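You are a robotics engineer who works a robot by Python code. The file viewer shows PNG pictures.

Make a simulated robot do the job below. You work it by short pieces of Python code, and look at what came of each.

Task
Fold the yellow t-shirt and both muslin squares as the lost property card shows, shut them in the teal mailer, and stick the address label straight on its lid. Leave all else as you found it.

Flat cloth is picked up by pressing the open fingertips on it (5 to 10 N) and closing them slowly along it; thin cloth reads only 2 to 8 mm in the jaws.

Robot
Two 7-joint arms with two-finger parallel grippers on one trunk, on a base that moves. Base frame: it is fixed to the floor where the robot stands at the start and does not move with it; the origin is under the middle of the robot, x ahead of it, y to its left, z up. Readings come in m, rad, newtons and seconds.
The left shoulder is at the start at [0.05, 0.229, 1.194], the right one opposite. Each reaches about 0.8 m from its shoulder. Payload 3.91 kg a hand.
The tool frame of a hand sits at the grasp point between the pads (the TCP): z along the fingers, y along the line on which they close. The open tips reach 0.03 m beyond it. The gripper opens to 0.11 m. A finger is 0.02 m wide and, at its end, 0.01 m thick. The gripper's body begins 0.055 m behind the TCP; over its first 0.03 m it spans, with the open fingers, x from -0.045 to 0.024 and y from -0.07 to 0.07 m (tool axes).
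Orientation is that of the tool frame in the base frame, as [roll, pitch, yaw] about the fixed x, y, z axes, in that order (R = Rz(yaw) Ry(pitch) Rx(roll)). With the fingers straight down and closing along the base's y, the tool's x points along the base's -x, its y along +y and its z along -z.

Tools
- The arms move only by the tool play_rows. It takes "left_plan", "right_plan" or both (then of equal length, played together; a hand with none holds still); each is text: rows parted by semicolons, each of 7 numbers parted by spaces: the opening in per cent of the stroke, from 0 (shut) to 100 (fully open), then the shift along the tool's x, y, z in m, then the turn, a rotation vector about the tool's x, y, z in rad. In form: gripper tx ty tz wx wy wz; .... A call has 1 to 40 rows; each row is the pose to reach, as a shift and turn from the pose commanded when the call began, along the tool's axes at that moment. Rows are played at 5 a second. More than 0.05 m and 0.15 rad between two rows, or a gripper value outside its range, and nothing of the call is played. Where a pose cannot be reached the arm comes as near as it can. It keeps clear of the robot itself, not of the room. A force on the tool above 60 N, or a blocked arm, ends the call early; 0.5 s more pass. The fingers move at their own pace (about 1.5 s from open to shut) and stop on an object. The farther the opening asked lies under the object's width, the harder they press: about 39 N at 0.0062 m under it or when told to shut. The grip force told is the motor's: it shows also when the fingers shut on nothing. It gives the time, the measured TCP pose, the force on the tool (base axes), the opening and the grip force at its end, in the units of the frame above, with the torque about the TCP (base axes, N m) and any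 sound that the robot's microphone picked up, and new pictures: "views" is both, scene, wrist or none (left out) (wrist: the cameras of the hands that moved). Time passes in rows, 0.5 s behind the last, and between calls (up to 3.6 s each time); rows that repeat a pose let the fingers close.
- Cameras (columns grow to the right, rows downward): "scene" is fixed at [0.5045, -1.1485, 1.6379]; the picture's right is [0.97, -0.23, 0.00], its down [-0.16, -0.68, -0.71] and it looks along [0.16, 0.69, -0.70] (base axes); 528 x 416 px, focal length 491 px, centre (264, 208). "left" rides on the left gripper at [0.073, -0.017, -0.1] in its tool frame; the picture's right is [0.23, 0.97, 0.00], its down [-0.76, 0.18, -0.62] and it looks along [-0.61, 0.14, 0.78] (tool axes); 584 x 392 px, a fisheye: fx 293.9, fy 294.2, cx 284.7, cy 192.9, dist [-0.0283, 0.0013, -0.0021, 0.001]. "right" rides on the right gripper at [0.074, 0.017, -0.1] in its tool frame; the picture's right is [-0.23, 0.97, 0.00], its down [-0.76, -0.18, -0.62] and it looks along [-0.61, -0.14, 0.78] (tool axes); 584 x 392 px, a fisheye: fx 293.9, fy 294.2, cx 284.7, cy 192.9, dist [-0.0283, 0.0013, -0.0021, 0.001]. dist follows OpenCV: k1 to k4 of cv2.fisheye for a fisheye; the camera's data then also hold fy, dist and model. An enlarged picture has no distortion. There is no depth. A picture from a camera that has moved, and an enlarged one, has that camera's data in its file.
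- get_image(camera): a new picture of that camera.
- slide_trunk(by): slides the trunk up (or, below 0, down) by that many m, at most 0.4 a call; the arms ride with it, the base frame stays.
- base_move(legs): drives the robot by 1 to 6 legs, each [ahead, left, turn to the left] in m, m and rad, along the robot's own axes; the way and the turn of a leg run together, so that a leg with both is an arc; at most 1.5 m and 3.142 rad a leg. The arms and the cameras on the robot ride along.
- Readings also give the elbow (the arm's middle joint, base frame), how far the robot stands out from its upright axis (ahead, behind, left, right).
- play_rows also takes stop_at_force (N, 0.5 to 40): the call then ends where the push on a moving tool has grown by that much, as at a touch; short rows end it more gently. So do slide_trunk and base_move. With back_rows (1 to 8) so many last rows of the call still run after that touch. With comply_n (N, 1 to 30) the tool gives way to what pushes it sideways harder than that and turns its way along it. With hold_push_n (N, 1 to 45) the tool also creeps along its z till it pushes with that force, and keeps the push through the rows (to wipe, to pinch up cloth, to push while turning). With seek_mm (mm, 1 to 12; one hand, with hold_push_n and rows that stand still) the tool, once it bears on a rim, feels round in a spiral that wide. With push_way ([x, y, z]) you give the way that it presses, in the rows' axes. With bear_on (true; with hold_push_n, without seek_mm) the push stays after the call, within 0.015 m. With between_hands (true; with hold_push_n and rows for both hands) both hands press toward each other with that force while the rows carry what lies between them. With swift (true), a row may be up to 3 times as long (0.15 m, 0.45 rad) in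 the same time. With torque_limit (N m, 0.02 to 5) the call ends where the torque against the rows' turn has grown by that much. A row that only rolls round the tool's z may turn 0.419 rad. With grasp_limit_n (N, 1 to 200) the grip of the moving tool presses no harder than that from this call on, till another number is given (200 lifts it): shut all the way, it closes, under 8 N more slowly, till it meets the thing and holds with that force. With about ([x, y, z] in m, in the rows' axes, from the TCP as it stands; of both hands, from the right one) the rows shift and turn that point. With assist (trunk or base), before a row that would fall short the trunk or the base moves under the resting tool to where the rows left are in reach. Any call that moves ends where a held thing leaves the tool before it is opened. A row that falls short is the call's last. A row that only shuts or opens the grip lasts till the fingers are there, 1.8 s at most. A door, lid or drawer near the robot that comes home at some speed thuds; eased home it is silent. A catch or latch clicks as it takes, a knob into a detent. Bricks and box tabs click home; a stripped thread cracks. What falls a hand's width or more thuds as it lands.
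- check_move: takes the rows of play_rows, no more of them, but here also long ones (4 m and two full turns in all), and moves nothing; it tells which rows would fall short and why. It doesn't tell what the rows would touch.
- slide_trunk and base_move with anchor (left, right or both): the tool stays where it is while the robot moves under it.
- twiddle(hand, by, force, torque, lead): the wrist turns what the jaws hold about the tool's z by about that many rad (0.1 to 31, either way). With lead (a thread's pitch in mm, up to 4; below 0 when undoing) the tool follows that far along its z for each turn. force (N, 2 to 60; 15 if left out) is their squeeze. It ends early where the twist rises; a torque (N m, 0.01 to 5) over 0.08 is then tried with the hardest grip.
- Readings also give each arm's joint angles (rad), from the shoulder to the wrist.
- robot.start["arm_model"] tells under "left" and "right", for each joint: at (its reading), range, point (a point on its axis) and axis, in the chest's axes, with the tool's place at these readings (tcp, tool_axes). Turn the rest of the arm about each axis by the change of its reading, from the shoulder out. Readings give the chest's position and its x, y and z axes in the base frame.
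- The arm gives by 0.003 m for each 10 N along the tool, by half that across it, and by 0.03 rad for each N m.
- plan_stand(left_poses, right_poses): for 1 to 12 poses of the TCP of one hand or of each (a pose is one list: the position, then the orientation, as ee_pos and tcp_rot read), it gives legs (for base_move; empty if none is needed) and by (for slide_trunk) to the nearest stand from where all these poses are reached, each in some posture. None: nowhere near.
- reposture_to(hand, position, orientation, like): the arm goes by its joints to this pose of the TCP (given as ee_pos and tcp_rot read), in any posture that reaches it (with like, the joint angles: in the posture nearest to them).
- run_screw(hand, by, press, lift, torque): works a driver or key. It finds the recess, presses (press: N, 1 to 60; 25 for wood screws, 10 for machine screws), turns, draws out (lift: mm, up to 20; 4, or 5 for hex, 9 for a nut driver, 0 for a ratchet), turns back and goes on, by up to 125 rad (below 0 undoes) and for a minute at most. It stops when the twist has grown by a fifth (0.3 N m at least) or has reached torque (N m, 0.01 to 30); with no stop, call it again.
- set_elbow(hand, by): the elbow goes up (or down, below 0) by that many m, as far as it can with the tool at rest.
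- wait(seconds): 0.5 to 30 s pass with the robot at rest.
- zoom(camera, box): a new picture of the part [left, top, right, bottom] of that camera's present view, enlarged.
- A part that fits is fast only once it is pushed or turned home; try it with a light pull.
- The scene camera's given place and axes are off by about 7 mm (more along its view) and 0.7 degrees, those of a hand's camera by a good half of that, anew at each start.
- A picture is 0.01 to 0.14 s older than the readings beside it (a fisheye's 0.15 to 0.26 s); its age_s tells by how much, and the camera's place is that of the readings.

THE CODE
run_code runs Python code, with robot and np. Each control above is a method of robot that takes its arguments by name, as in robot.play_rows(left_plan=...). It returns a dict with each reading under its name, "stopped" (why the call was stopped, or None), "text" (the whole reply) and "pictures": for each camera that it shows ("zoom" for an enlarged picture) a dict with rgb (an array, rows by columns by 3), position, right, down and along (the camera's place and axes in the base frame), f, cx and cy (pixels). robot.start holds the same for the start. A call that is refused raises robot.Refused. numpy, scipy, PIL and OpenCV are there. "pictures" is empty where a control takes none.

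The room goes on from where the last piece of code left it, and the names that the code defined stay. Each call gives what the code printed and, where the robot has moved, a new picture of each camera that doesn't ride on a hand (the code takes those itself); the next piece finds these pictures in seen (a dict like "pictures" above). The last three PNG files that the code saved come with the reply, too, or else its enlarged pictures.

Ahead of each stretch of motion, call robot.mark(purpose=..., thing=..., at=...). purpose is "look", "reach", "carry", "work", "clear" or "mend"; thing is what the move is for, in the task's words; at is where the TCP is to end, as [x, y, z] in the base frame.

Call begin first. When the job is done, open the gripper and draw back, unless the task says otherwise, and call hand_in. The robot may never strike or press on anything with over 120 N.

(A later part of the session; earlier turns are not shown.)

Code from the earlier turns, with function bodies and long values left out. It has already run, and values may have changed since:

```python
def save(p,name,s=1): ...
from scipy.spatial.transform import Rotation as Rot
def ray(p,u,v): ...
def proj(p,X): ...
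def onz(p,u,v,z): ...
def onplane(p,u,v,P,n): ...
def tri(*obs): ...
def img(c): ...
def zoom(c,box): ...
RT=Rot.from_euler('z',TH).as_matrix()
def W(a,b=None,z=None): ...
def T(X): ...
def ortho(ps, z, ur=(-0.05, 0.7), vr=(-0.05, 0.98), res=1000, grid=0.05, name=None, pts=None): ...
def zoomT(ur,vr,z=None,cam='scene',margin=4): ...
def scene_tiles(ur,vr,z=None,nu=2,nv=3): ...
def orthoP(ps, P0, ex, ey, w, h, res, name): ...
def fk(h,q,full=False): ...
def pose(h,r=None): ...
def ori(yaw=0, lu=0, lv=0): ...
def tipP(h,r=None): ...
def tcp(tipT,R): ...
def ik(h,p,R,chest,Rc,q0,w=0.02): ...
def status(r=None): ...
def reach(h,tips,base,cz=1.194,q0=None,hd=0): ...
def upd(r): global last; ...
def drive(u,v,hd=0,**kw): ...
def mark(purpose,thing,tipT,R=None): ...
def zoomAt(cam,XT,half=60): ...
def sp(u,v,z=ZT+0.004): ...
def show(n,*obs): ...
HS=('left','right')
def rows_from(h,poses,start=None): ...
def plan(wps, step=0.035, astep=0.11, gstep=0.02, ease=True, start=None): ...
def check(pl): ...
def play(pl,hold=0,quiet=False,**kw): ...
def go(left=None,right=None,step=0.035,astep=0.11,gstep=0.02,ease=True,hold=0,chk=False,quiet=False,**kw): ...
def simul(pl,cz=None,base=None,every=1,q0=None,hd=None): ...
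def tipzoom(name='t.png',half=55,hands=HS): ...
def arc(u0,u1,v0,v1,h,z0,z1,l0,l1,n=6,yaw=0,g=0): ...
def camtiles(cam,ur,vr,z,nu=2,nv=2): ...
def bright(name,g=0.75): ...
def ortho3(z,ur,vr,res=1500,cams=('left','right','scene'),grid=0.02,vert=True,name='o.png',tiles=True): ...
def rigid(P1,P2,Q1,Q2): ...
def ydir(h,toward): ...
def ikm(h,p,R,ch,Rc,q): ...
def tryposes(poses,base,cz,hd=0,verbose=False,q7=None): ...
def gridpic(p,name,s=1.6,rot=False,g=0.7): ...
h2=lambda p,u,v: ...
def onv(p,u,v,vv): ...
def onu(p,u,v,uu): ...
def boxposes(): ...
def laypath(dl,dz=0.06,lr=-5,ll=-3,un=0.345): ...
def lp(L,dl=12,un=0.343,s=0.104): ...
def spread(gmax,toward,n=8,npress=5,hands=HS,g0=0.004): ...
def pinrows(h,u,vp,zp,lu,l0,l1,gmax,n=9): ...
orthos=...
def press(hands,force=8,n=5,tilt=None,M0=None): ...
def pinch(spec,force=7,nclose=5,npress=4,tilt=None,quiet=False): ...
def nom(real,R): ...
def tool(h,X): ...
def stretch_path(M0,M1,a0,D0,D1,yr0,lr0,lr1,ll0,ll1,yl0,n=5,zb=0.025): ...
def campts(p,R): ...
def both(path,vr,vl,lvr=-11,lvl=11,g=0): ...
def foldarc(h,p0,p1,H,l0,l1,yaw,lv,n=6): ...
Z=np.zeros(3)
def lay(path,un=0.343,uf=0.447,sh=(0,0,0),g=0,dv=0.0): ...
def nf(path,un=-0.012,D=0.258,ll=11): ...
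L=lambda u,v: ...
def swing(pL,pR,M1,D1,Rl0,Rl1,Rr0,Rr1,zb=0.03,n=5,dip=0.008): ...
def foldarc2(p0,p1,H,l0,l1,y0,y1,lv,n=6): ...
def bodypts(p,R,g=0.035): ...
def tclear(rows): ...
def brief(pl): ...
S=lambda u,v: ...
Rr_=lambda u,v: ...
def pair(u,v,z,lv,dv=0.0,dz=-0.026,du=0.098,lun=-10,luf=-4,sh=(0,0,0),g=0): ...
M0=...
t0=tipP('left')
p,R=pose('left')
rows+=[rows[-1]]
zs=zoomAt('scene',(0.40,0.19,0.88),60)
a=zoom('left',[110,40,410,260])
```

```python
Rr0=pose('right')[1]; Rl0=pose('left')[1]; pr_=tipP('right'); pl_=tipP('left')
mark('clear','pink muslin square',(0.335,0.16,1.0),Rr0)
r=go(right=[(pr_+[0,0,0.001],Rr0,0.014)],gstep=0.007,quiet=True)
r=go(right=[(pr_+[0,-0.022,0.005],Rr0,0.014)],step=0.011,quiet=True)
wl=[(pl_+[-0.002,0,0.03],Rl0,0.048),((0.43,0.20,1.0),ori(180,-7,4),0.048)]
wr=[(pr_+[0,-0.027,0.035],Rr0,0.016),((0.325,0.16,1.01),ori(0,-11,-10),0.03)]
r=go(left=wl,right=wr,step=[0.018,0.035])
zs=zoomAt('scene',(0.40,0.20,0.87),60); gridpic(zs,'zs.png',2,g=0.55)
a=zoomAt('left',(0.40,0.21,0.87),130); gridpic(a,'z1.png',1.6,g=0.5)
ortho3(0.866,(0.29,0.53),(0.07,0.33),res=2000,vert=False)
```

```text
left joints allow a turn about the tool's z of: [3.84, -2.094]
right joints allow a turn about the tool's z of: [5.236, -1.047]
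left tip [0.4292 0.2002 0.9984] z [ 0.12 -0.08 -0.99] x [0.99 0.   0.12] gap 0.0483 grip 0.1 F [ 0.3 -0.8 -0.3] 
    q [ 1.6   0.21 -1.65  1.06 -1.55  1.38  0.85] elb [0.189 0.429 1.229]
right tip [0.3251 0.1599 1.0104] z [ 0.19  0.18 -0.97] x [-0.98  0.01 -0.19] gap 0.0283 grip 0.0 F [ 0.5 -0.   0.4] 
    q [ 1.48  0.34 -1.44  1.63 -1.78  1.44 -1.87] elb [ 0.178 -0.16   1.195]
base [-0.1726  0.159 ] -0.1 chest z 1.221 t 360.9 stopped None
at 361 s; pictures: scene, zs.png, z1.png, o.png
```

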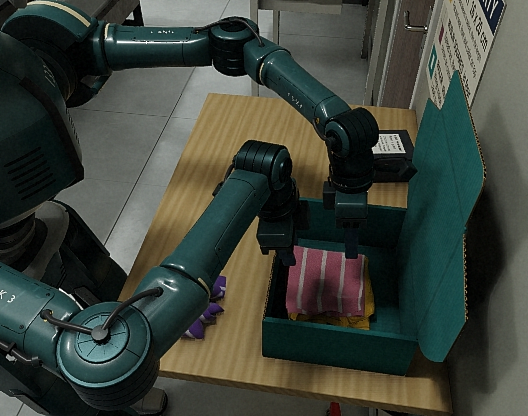

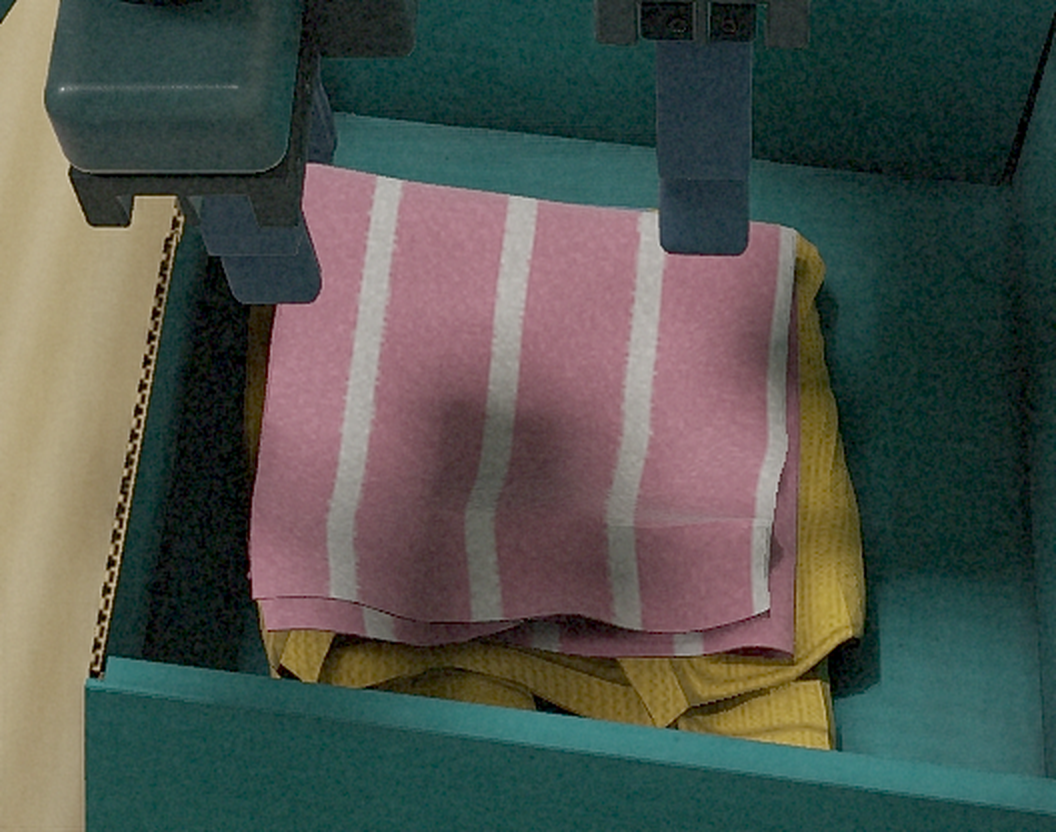

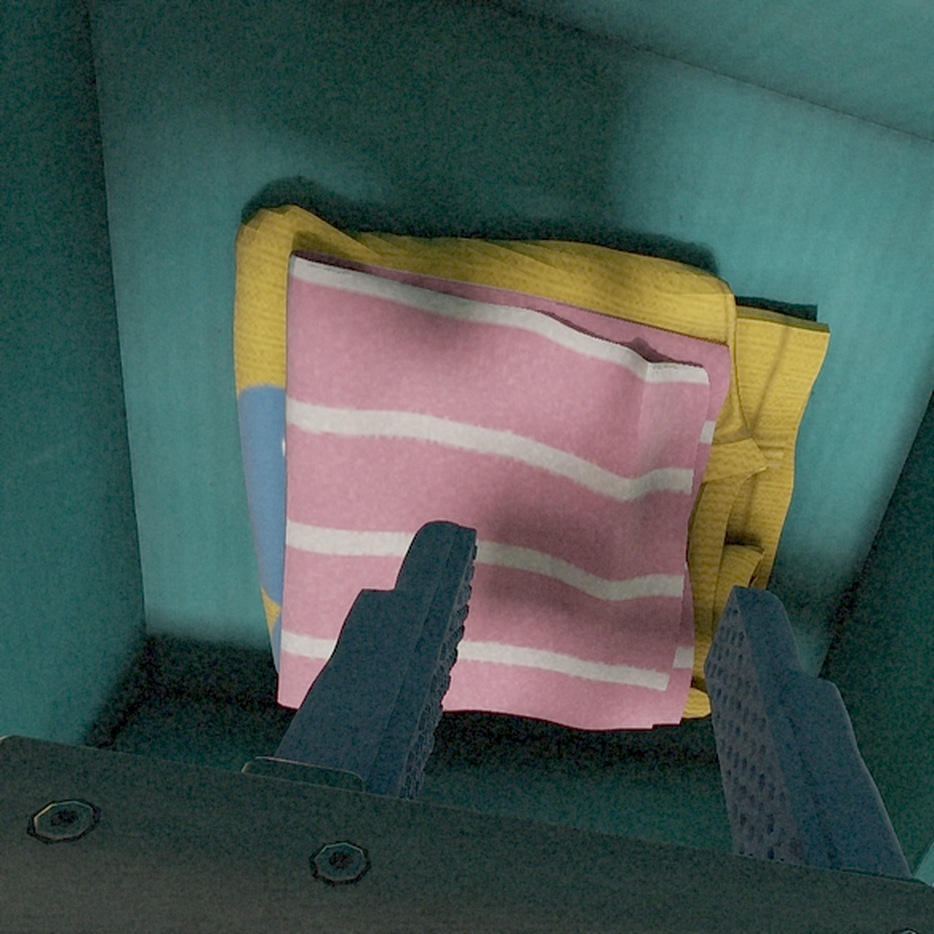

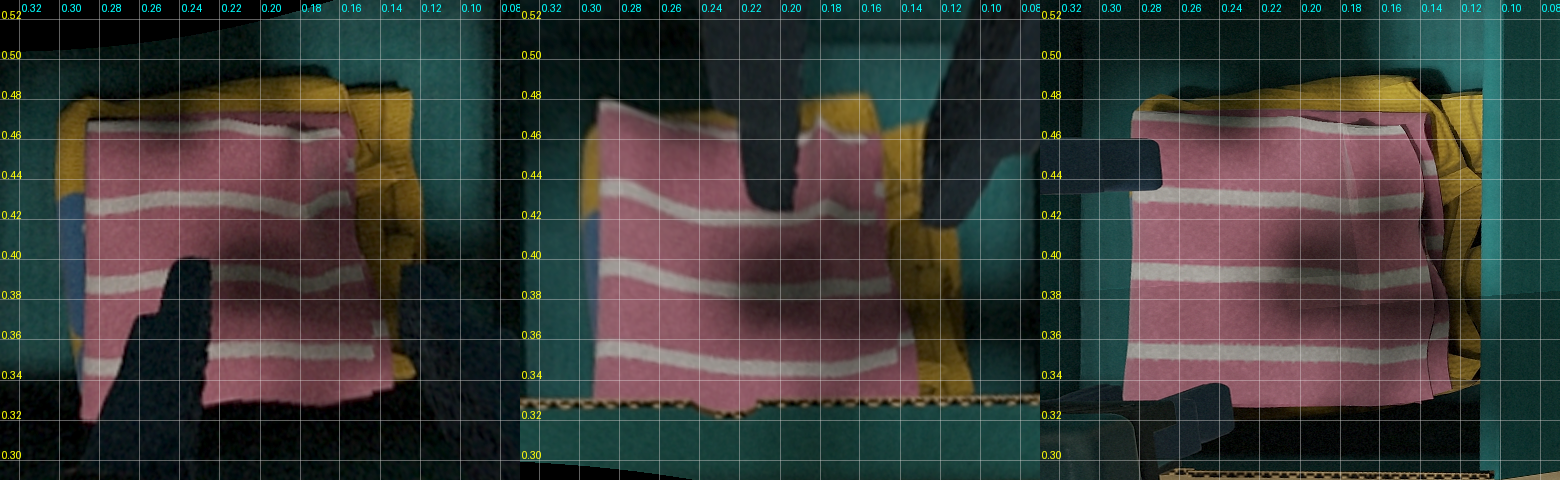

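```python
wr=[((0.23,0.085,1.025),ori(-25,-8,-18),0.035),((0.15,0.065,0.99),ori(-85,0,-28),0.04)]
wl=[((0.39,0.25,1.035),ori(165,-7,12),0.045),((0.16,0.25,0.99),ori(95,0,28),0.04)]
bb=brief(plan({'left':wl,'right':wr},step=0.04,astep=0.13)); print(bb)
if 'every' in bb[1]:
    mark('reach','purple muslin square',wr[-1][0],wr[-1][1])
    r=go(left=wl,right=wr,step=0.04,astep=0.13)
    zl=zoomAt('left',(0.145,0.15,0.86),100); gridpic(zl,'zl.png',1.8,g=0.55)
    zr=zoomAt('right',(0.145,0.15,0.86),100); gridpic(zr,'zr.png',1.8,g=0.55)
    zs=zoomAt('scene',(0.145,0.15,0.86),48); gridpic(zs,'zs.png',2.2,g=0.6)
```

```text
(15, 'every row is in reach')
left joints allow a turn about the tool's z of: [2.793, -3.142]
right joints allow a turn about the tool's z of: [3.316, -2.618]
left tip [0.1601 0.2494 0.9906] z [ 0.   -0.46 -0.89] x [ 0.09 -0.88  0.46] gap 0.0392 grip 0.0 F [ 1.1 -0.3  0.5] 
    q [ 1.41  1.01 -1.54  2.31 -1.56  1.09 -0.21] elb [0.061 0.636 1.193]
right tip [0.1496 0.0654 0.9892] z [ 0.    0.47 -0.88] x [-0.08  0.88  0.47] gap 0.0409 grip 0.2 F [0.6 0.3 1.9] 
    q [ 1.16  0.98 -1.27  2.34 -1.65  1.23 -0.35] elb [ 0.057 -0.321  1.149]
base [-0.1726  0.159 ] -0.1 chest z 1.2202 t 364.4 stopped None
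at 364 s; pictures: scene, zl.png, zr.png, zs.png
```

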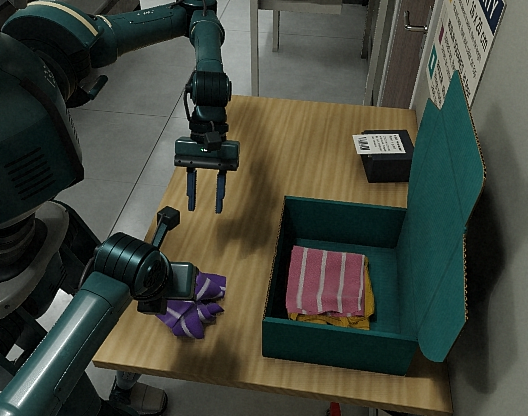

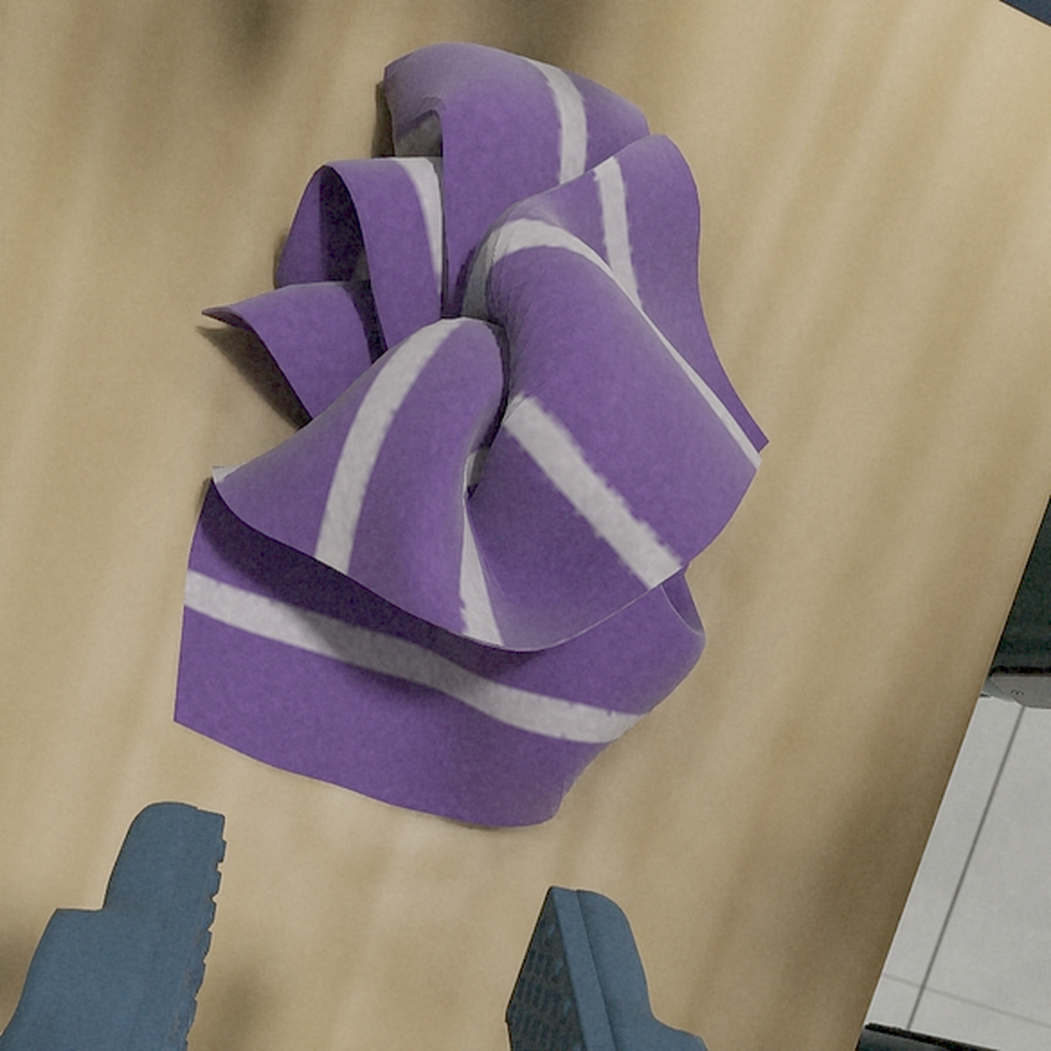

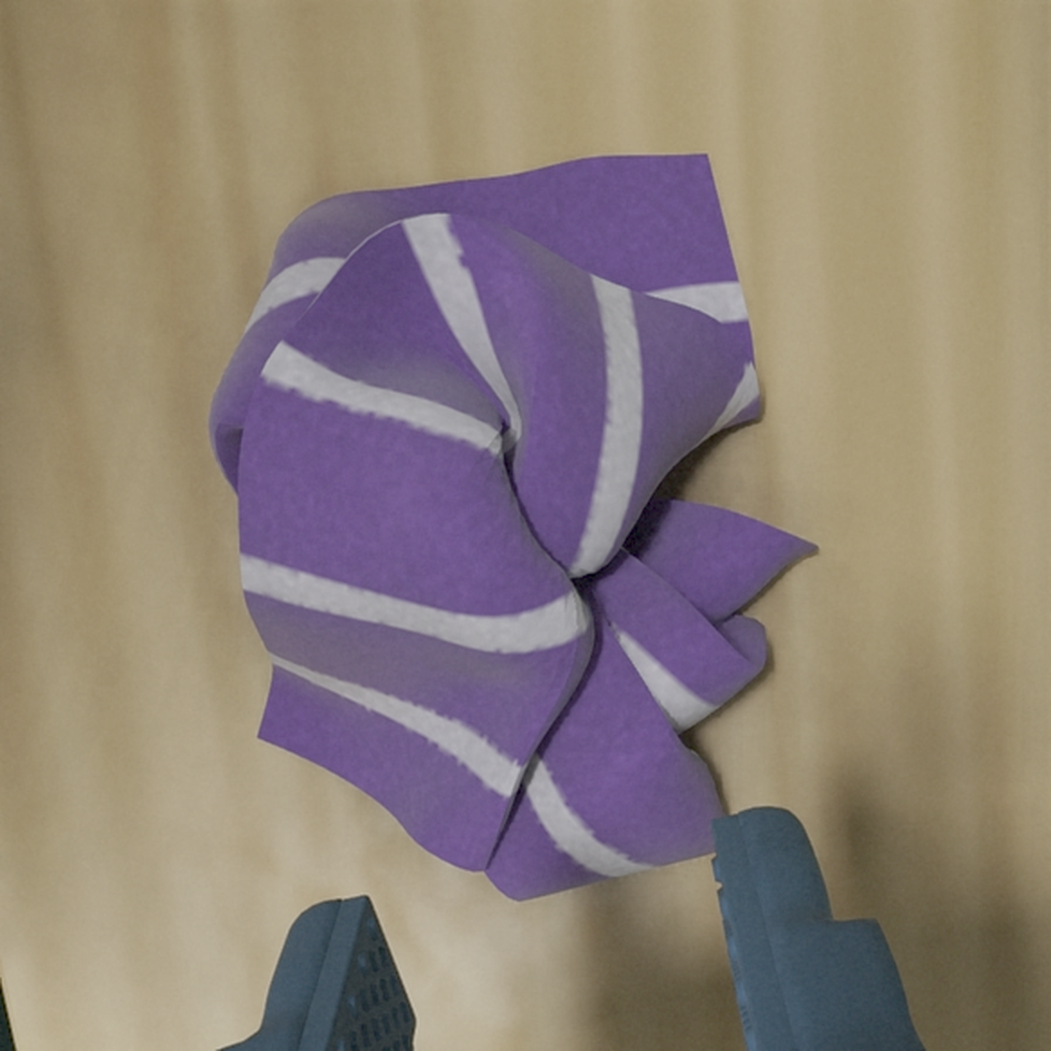

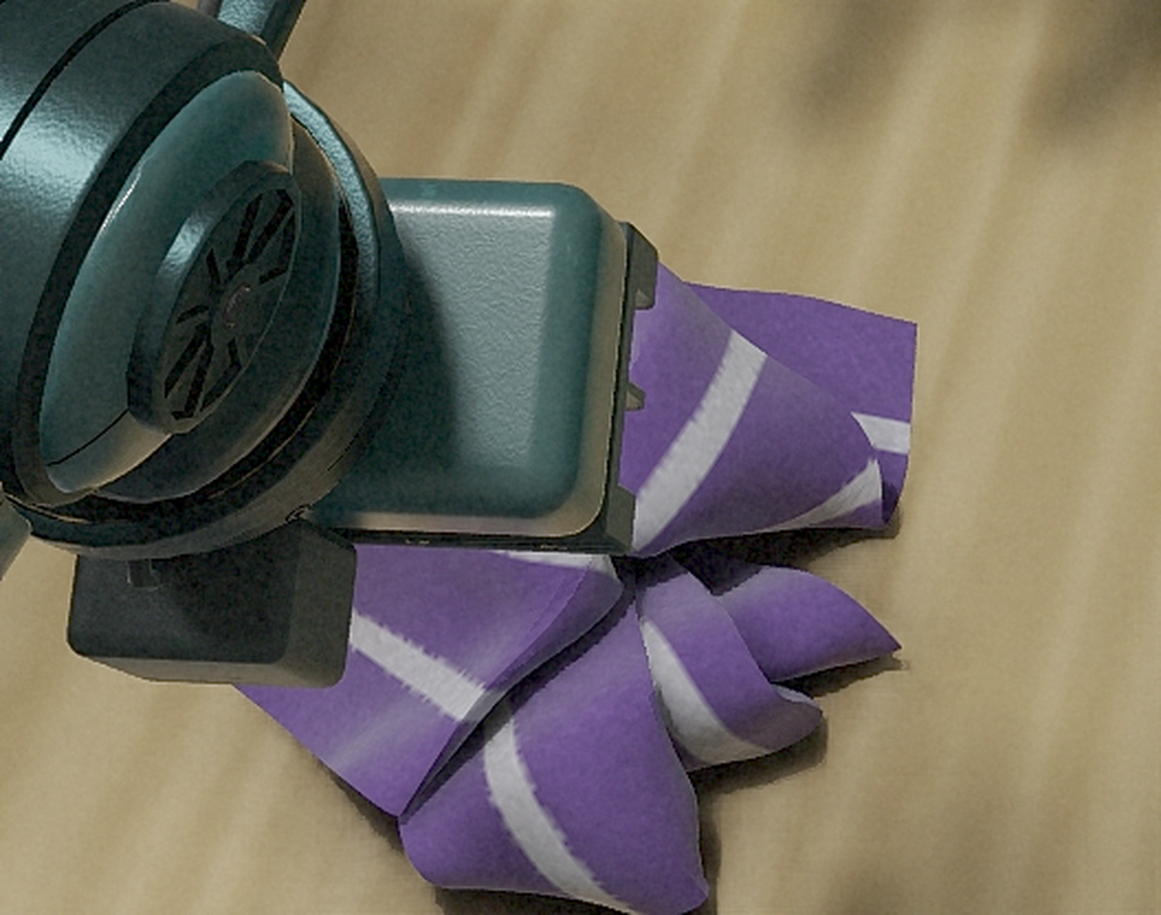

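```python
L=lambda u,v:(zl,u/1.8,v/1.8); Rr_=lambda u,v:(zr,u/1.8,v/1.8)
show('P1',L(175,720),Rr_(707,153)); show('P1 s1',L(186,590),Rr_(742,302))
show('P2',L(768,443),Rr_(258,738)); show('P2 s2',L(757,462),Rr_(242,572)); show('P2 s3',L(667,578),Rr_(272,360)); show('P2 s4',L(482,640),Rr_(425,216)); show('s5',L(332,565),Rr_(612,282))
show('P2 other edge',L(665,137),Rr_(480,868)); show('P2 oe mid',L(700,300),Rr_(370,800)); show('st1 inner',L(608,165),Rr_(510,780))
show('P3',L(203,313),Rr_(818,548)); show('P3 a',L(300,283),Rr_(745,605)); show('P3 b',L(310,415),Rr_(665,500))
show('top',L(460,320),Rr_(590,570))
```

```text
P1 [0.194  0.2159 0.8482] [0.0059, 0.0059]
P1 s1 [0.1987 0.1879 0.8452] [0.0059, 0.0059]
P2 [0.0773 0.113  0.8437] [0.0064, 0.0064]
P2 s2 [0.0937 0.1373 0.8892] [0.0065, 0.0065]
P2 s3 [0.1087 0.168  0.902 ] [0.0059, 0.0059]
P2 s4 [0.1391 0.1889 0.8972] [0.006, 0.006]
s5 [0.1704 0.181  0.8799] [0.0055, 0.0055]
P2 other edge [0.127  0.0761 0.8644] [0.0053, 0.0053]
P2 oe mid [0.1044 0.0948 0.852 ] [0.0074, 0.0074]
st1 inner [0.1382 0.0927 0.8773] [0.0058, 0.0058]
P3 [0.209  0.1348 0.8504] [0.0055, 0.0055]
P3 a [0.1913 0.1244 0.8554] [0.0052, 0.0052]
P3 b [0.1795 0.1479 0.8559] [0.0082, 0.0082]
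top [0.1592 0.1303 0.8804] [0.005, 0.005]
at 364 s; pictures: none, as the robot has not moved
```

```python
orthos([[zl],[zr]],0.834,(0.05,0.25),(0.05,0.27),3500,grid=0.01)
print(T(onz(zl,175/1.8,720/1.8,0.834)),T(onz(zl,186/1.8,590/1.8,0.834)),T(onz(zl,400/1.8,808/1.8,0.834)),T(onz(zl,520/1.8,826/1.8,0.834)))
print(T(onz(zr,707/1.8,153/1.8,0.834)),T(onz(zr,742/1.8,302/1.8,0.834)))
```

```text
[0.2007 0.214  0.834 ] [0.2054 0.1852 0.834 ] [0.1431 0.2177 0.834 ] [0.1125 0.2131 0.834 ]
[0.1894 0.2232 0.834 ] [0.1939 0.1926 0.834 ]
at 364 s; pictures: o.png
```

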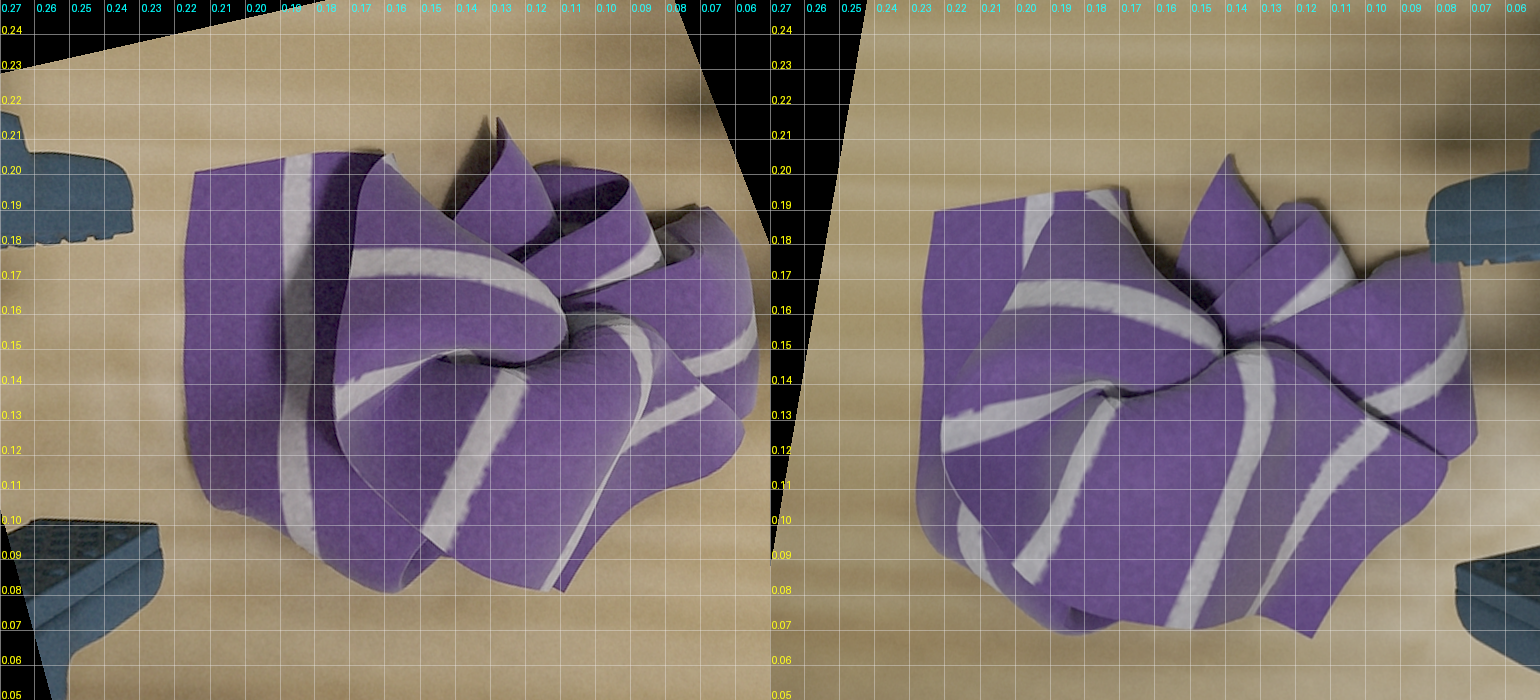

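```python
RP=ori(97,0,12)
mark('reach','purple muslin square corner',(0.17,0.204,0.842),RP)
wl=[((0.170,0.209,0.875),RP,0.044)]; wr=[((0.15,0.04,0.99),ori(-88,0,-55),0.04)]
bb=brief(plan({'left':wl,'right':wr},step=0.03)); print(bb)
if 'every' in bb[1]:
    r=go(left=wl,right=wr,step=0.03)
    M0={h:np.array(r[h+'_moment']) for h in HS}
    a=zoomAt('left',(0.17,0.2,0.84),90); gridpic(a,'z1.png',1.5,g=0.55)
    orthos([[a]],0.834,(0.11,0.23),(0.15,0.25),6000,grid=0.01)
    p,R=pose('left'); 
    for s in (1,-1):
        X=p+0.039*R[:,2]+0.008*R[:,0]+s*0.022*R[:,1]; print(T(X),proj(a,X)*1.5)
```

```text
(6, 'every row is in reach')
left joints allow a turn about the tool's z of: [3.142, -3.491]
right joints allow a turn about the tool's z of: [4.189, -1.92]
left tip [0.1702 0.2095 0.8748] z [ 0.   -0.21 -0.98] x [ 0.12 -0.97  0.21] gap 0.0423 grip 0.0 F [ 0.8 -0.6  0.3] 
    q [ 1.3   0.63 -1.74  2.09 -1.92  1.19  0.06] elb [0.134 0.549 1.146]
right tip [0.1508 0.0403 0.9899] z [-0.    0.82 -0.57] x [-0.03  0.57  0.82] gap 0.0409 grip 0.1 F [1.5 0.7 3.5] 
    q [ 0.83  1.3  -1.17  2.26 -1.13  0.76 -1.06] elb [-0.04  -0.369  1.159]
base [-0.1726  0.159 ] -0.1 chest z 1.2205 t 366.1 stopped None
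[0.1494 0.1973 0.8682] [615.5455 575.3524]
[0.1931 0.2023 0.8672] [274.6831 502.6192]
at 366 s; pictures: scene, z1.png, o.png
```

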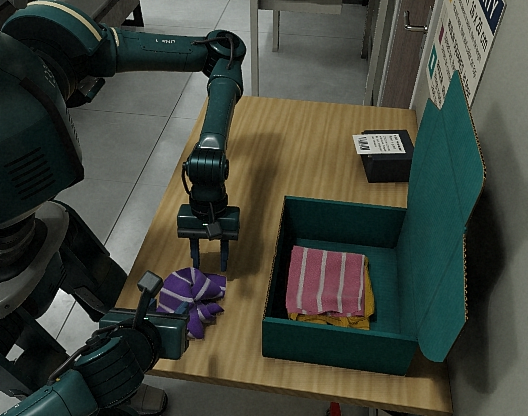

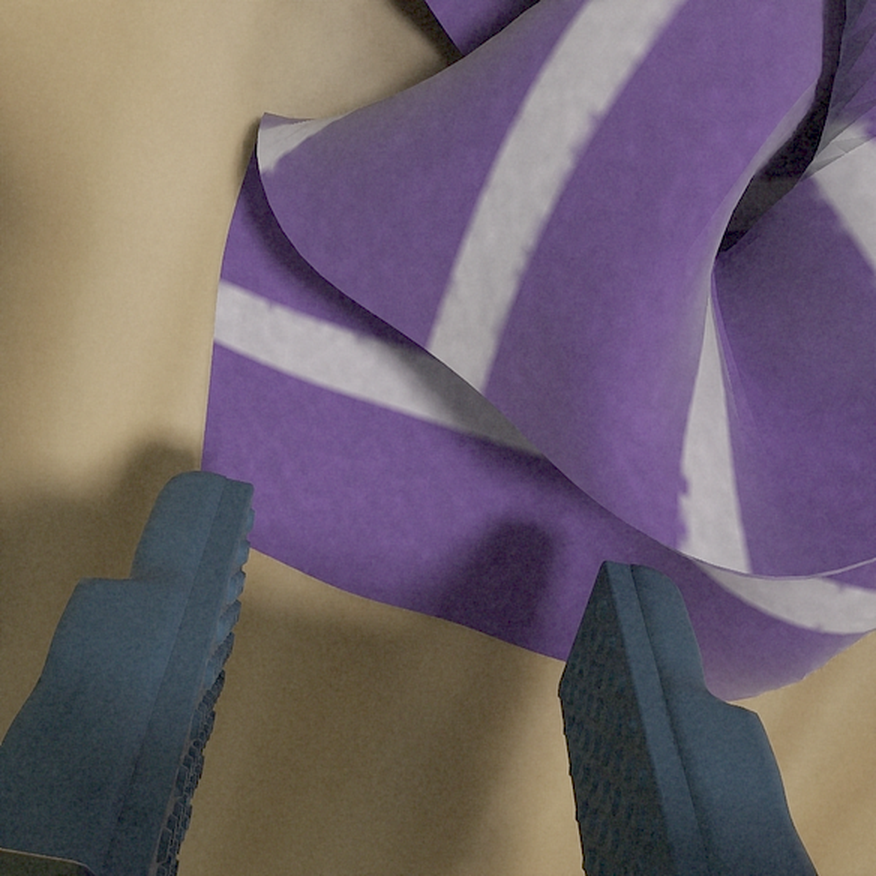

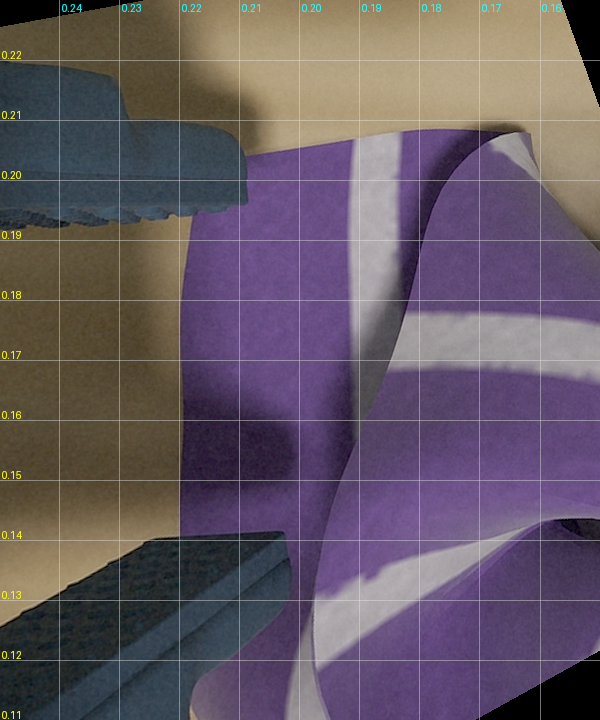

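```python
RP=ori(97,0,7)
r=go(left=[((0.1745,0.2095,0.844),RP,0.044)],step=0.014,quiet=True)
o=press(['left'],force=8,n=5,M0=M0)
```

```text
left tip [0.1747 0.2083 0.8419] F [ 0.2 -0.9 -7.8] M [ 0.165 -0.052 -0.011] y off -0.0167 ydir [-0.993 -0.119  0.011]
at 368 s; pictures: scene
```

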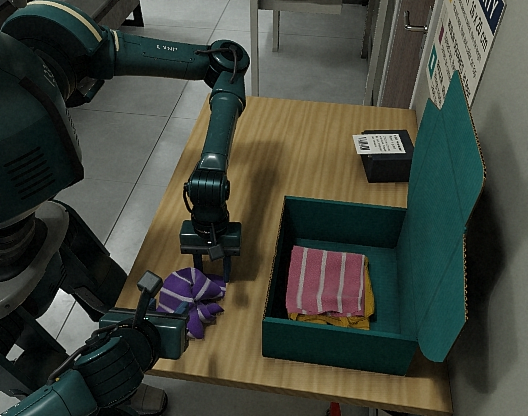

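```python
mark('work','purple muslin square: pinch the corner',(0.1747,0.2083,0.842),RP)
r=pinch({'left':(Z,Z)},force=8,nclose=6,npress=2,tilt={'left':0.35})
a=zoomAt('left',tipP('left'),70); gridpic(a,'z1.png',1.5,g=0.55)
zs=zoomAt('scene',(0.17,0.19,0.85),32); gridpic(zs,'zs.png',1.6,g=0.6)
```

```text
left tip [0.1742 0.2075 0.8418] z [ 0.   -0.13 -0.99] x [ 0.12 -0.98  0.13] gap 0.0021 grip 38.9 F [ 0.6 -1.3  5.9] 
    q [ 1.27  0.54 -1.8   1.99 -1.97  1.22  0.08] elb [0.145 0.525 1.136]
right tip [0.1501 0.0405 0.9897] z [-0.    0.82 -0.57] x [-0.03  0.57  0.82] gap 0.0409 grip 0.1 F [1.6 0.6 3.4] 
    q [ 0.83  1.3  -1.17  2.26 -1.13  0.76 -1.05] elb [-0.04  -0.369  1.159]
base [-0.1726  0.159 ] -0.1 chest z 1.2214 t 372.3 stopped None
at 372 s; pictures: scene, z1.png, zs.png
```

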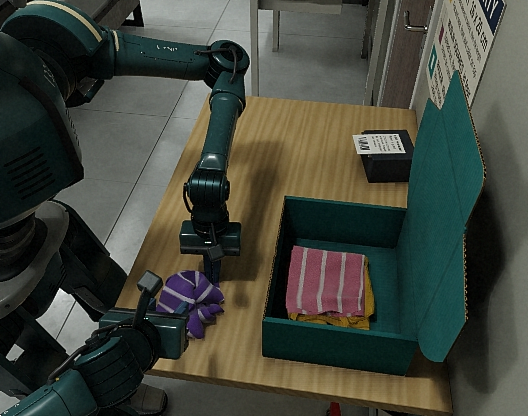

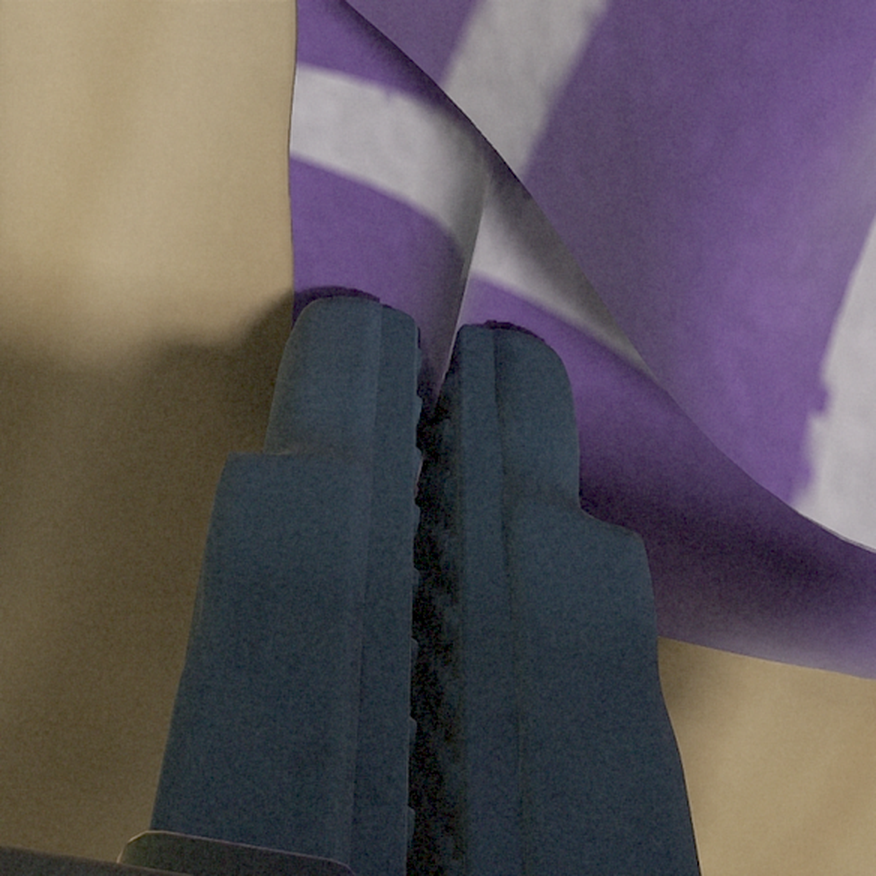

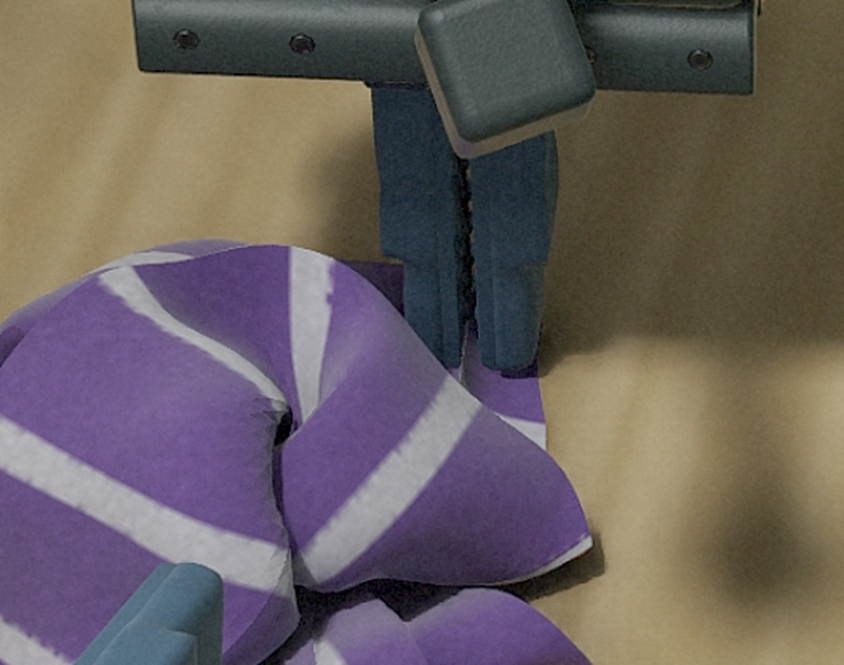

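```python
wl=[((0.172,0.235,0.885),ori(96,0,4),0),((0.166,0.30,1.03),ori(93,0,-12),0),((0.16,0.315,1.21),ori(90,0,-25),0)]
wr=[((0.15,0.045,0.99),ori(-88,0,-58),0.04),((0.15,0.09,0.99),ori(-89,0,-70),0.04),((0.15,0.165,0.985),ori(-90,0,-80),0.04)]
bb=brief(plan({'left':wl,'right':wr},step=[0.02,0.03,0.03])); print(bb)
if 'every' in bb[1]:
    mark('work','purple muslin square: lift by a corner to spread it',wl[-1][0],wl[-1][1])
    r=go(left=wl,right=wr,step=[0.02,0.03,0.03])
```

```text
(16, 'every row is in reach')
left joints allow a turn about the tool's z of: [2.793, -3.665]
right joints allow a turn about the tool's z of: [6.109, -1.92]
left tip [0.1602 0.3135 1.2074] z [-0.    0.43 -0.9 ] x [-0.   -0.9  -0.43] gap 0.0021 grip 38.9 F [-0.1 -1.1 -0.4] 
    q [ 2.48  0.45 -1.93  1.96 -0.9   1.83 -0.29] elb [0.064 0.501 1.443]
right tip [0.1506 0.1646 0.9854] z [-0.    0.98 -0.18] x [-0.    0.18  0.98] gap 0.0409 grip 0.0 F [2.3 0.4 5.1] 
    q [ 0.63  0.93 -1.2   2.11 -0.9   0.47 -1.41] elb [ 0.005 -0.311  1.062]
base [-0.1726  0.159 ] -0.1 chest z 1.2205 t 376.0 stopped None
at 376 s; pictures: scene
```

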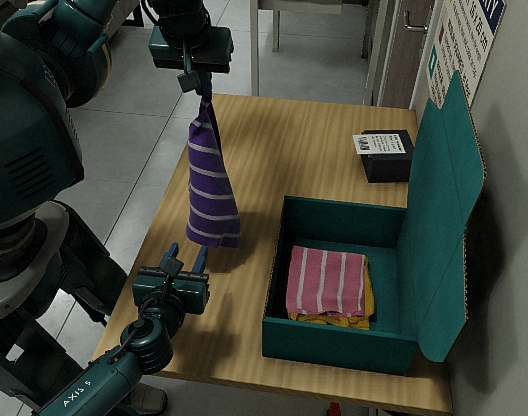

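```python
zs=zoomAt('scene',(0.16,0.31,1.02),100); gridpic(zs,'zs.png',2.2)
zl=img('left'); gridpic(zl,'zl.png',2,g=0.6)
zr=zoom('right',[170,0,400,220]); gridpic(zr,'zr.png',1.7,g=0.6)
```

```text
at 378 s; pictures: zs.png, zl.png, zr.png
```

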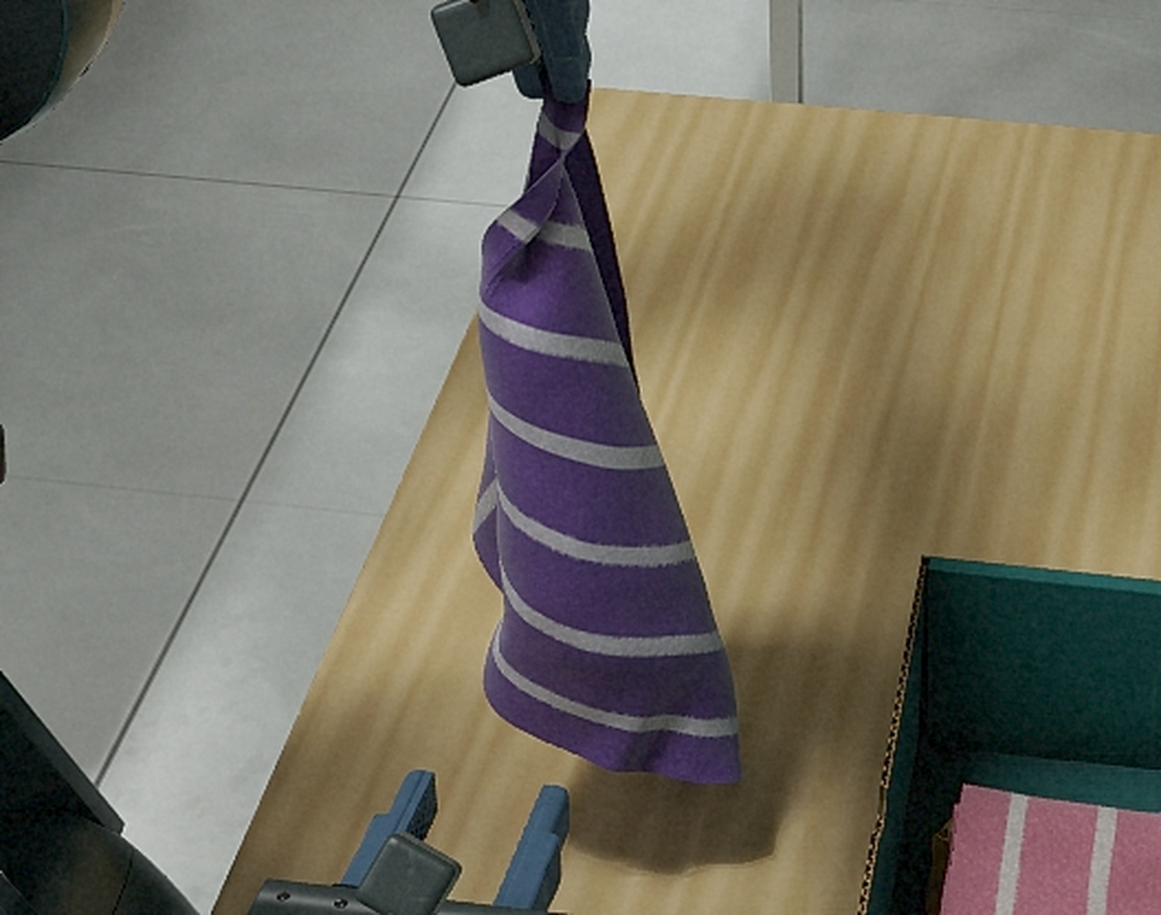

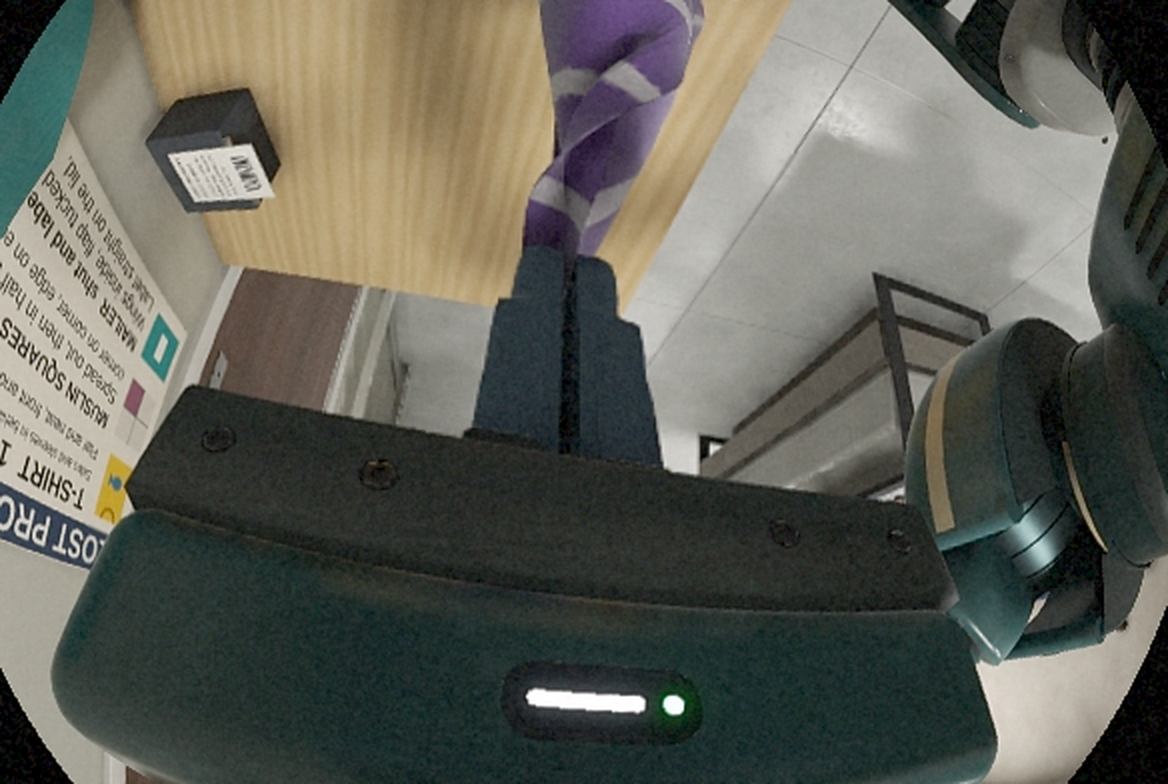

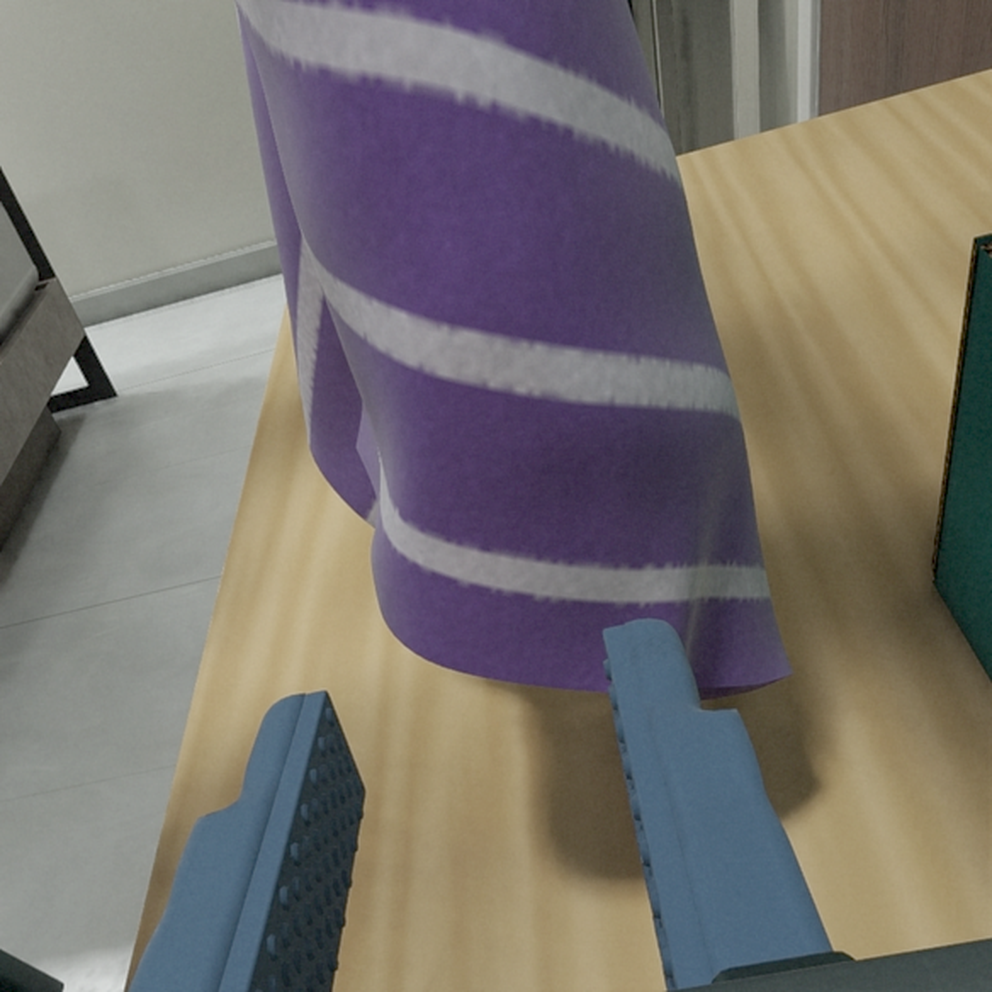

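```python
Rl1=Rot.from_euler('z',-80,degrees=True).as_matrix()@ori(90,0,-25)
wl=[((0.175,0.315,1.225),Rl1,0)]
bb=brief(plan({'left':wl},astep=0.11)); print(bb)
if 'every' in bb[1]:
    mark('reach','purple muslin square second corner',(0.17,0.26,0.98),ori(-90,0,-80))
    r=go(left=wl,astep=0.11,quiet=True)
```

```text
(15, 'every row is in reach')
at 384 s; pictures: scene
```

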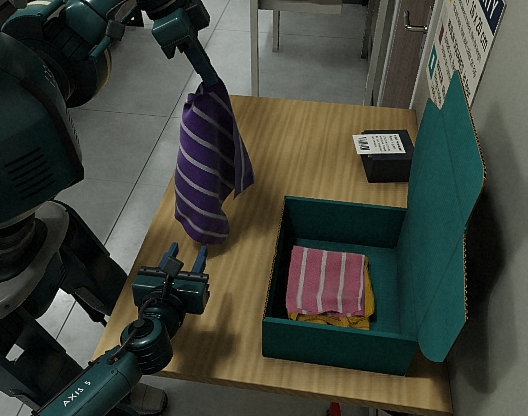

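```python
status()
zs=zoomAt('scene',(0.16,0.25,1.0),62); gridpic(zs,'zs.png',2.2)
zl=img('left'); gridpic(zl,'zl.png',2,g=0.6)
zr=zoom('right',[170,0,400,220]); gridpic(zr,'zr.png',1.7,g=0.6)
```

```text
left tip [0.1754 0.315  1.225 ] z [ 0.42  0.07 -0.9 ] x [-0.89 -0.16 -0.43] gap 0.0021 grip 39.0 F [-0.2 -1.2 -1. ] 
    q [ 2.38  0.81 -1.59  2.25 -1.22  1.68 -1.53] elb [0.04  0.593 1.385]
right tip [0.1505 0.1646 0.9854] z [-0.    0.98 -0.18] x [-0.    0.18  0.98] gap 0.0409 grip 0.1 F [2.  0.7 4.9] 
    q [ 0.63  0.93 -1.2   2.11 -0.9   0.47 -1.41] elb [ 0.005 -0.311  1.062]
base [-0.1726  0.159 ] -0.1 chest z 1.2208 t 383.8 stopped None
at 386 s; pictures: zs.png, zl.png, zr.png
```

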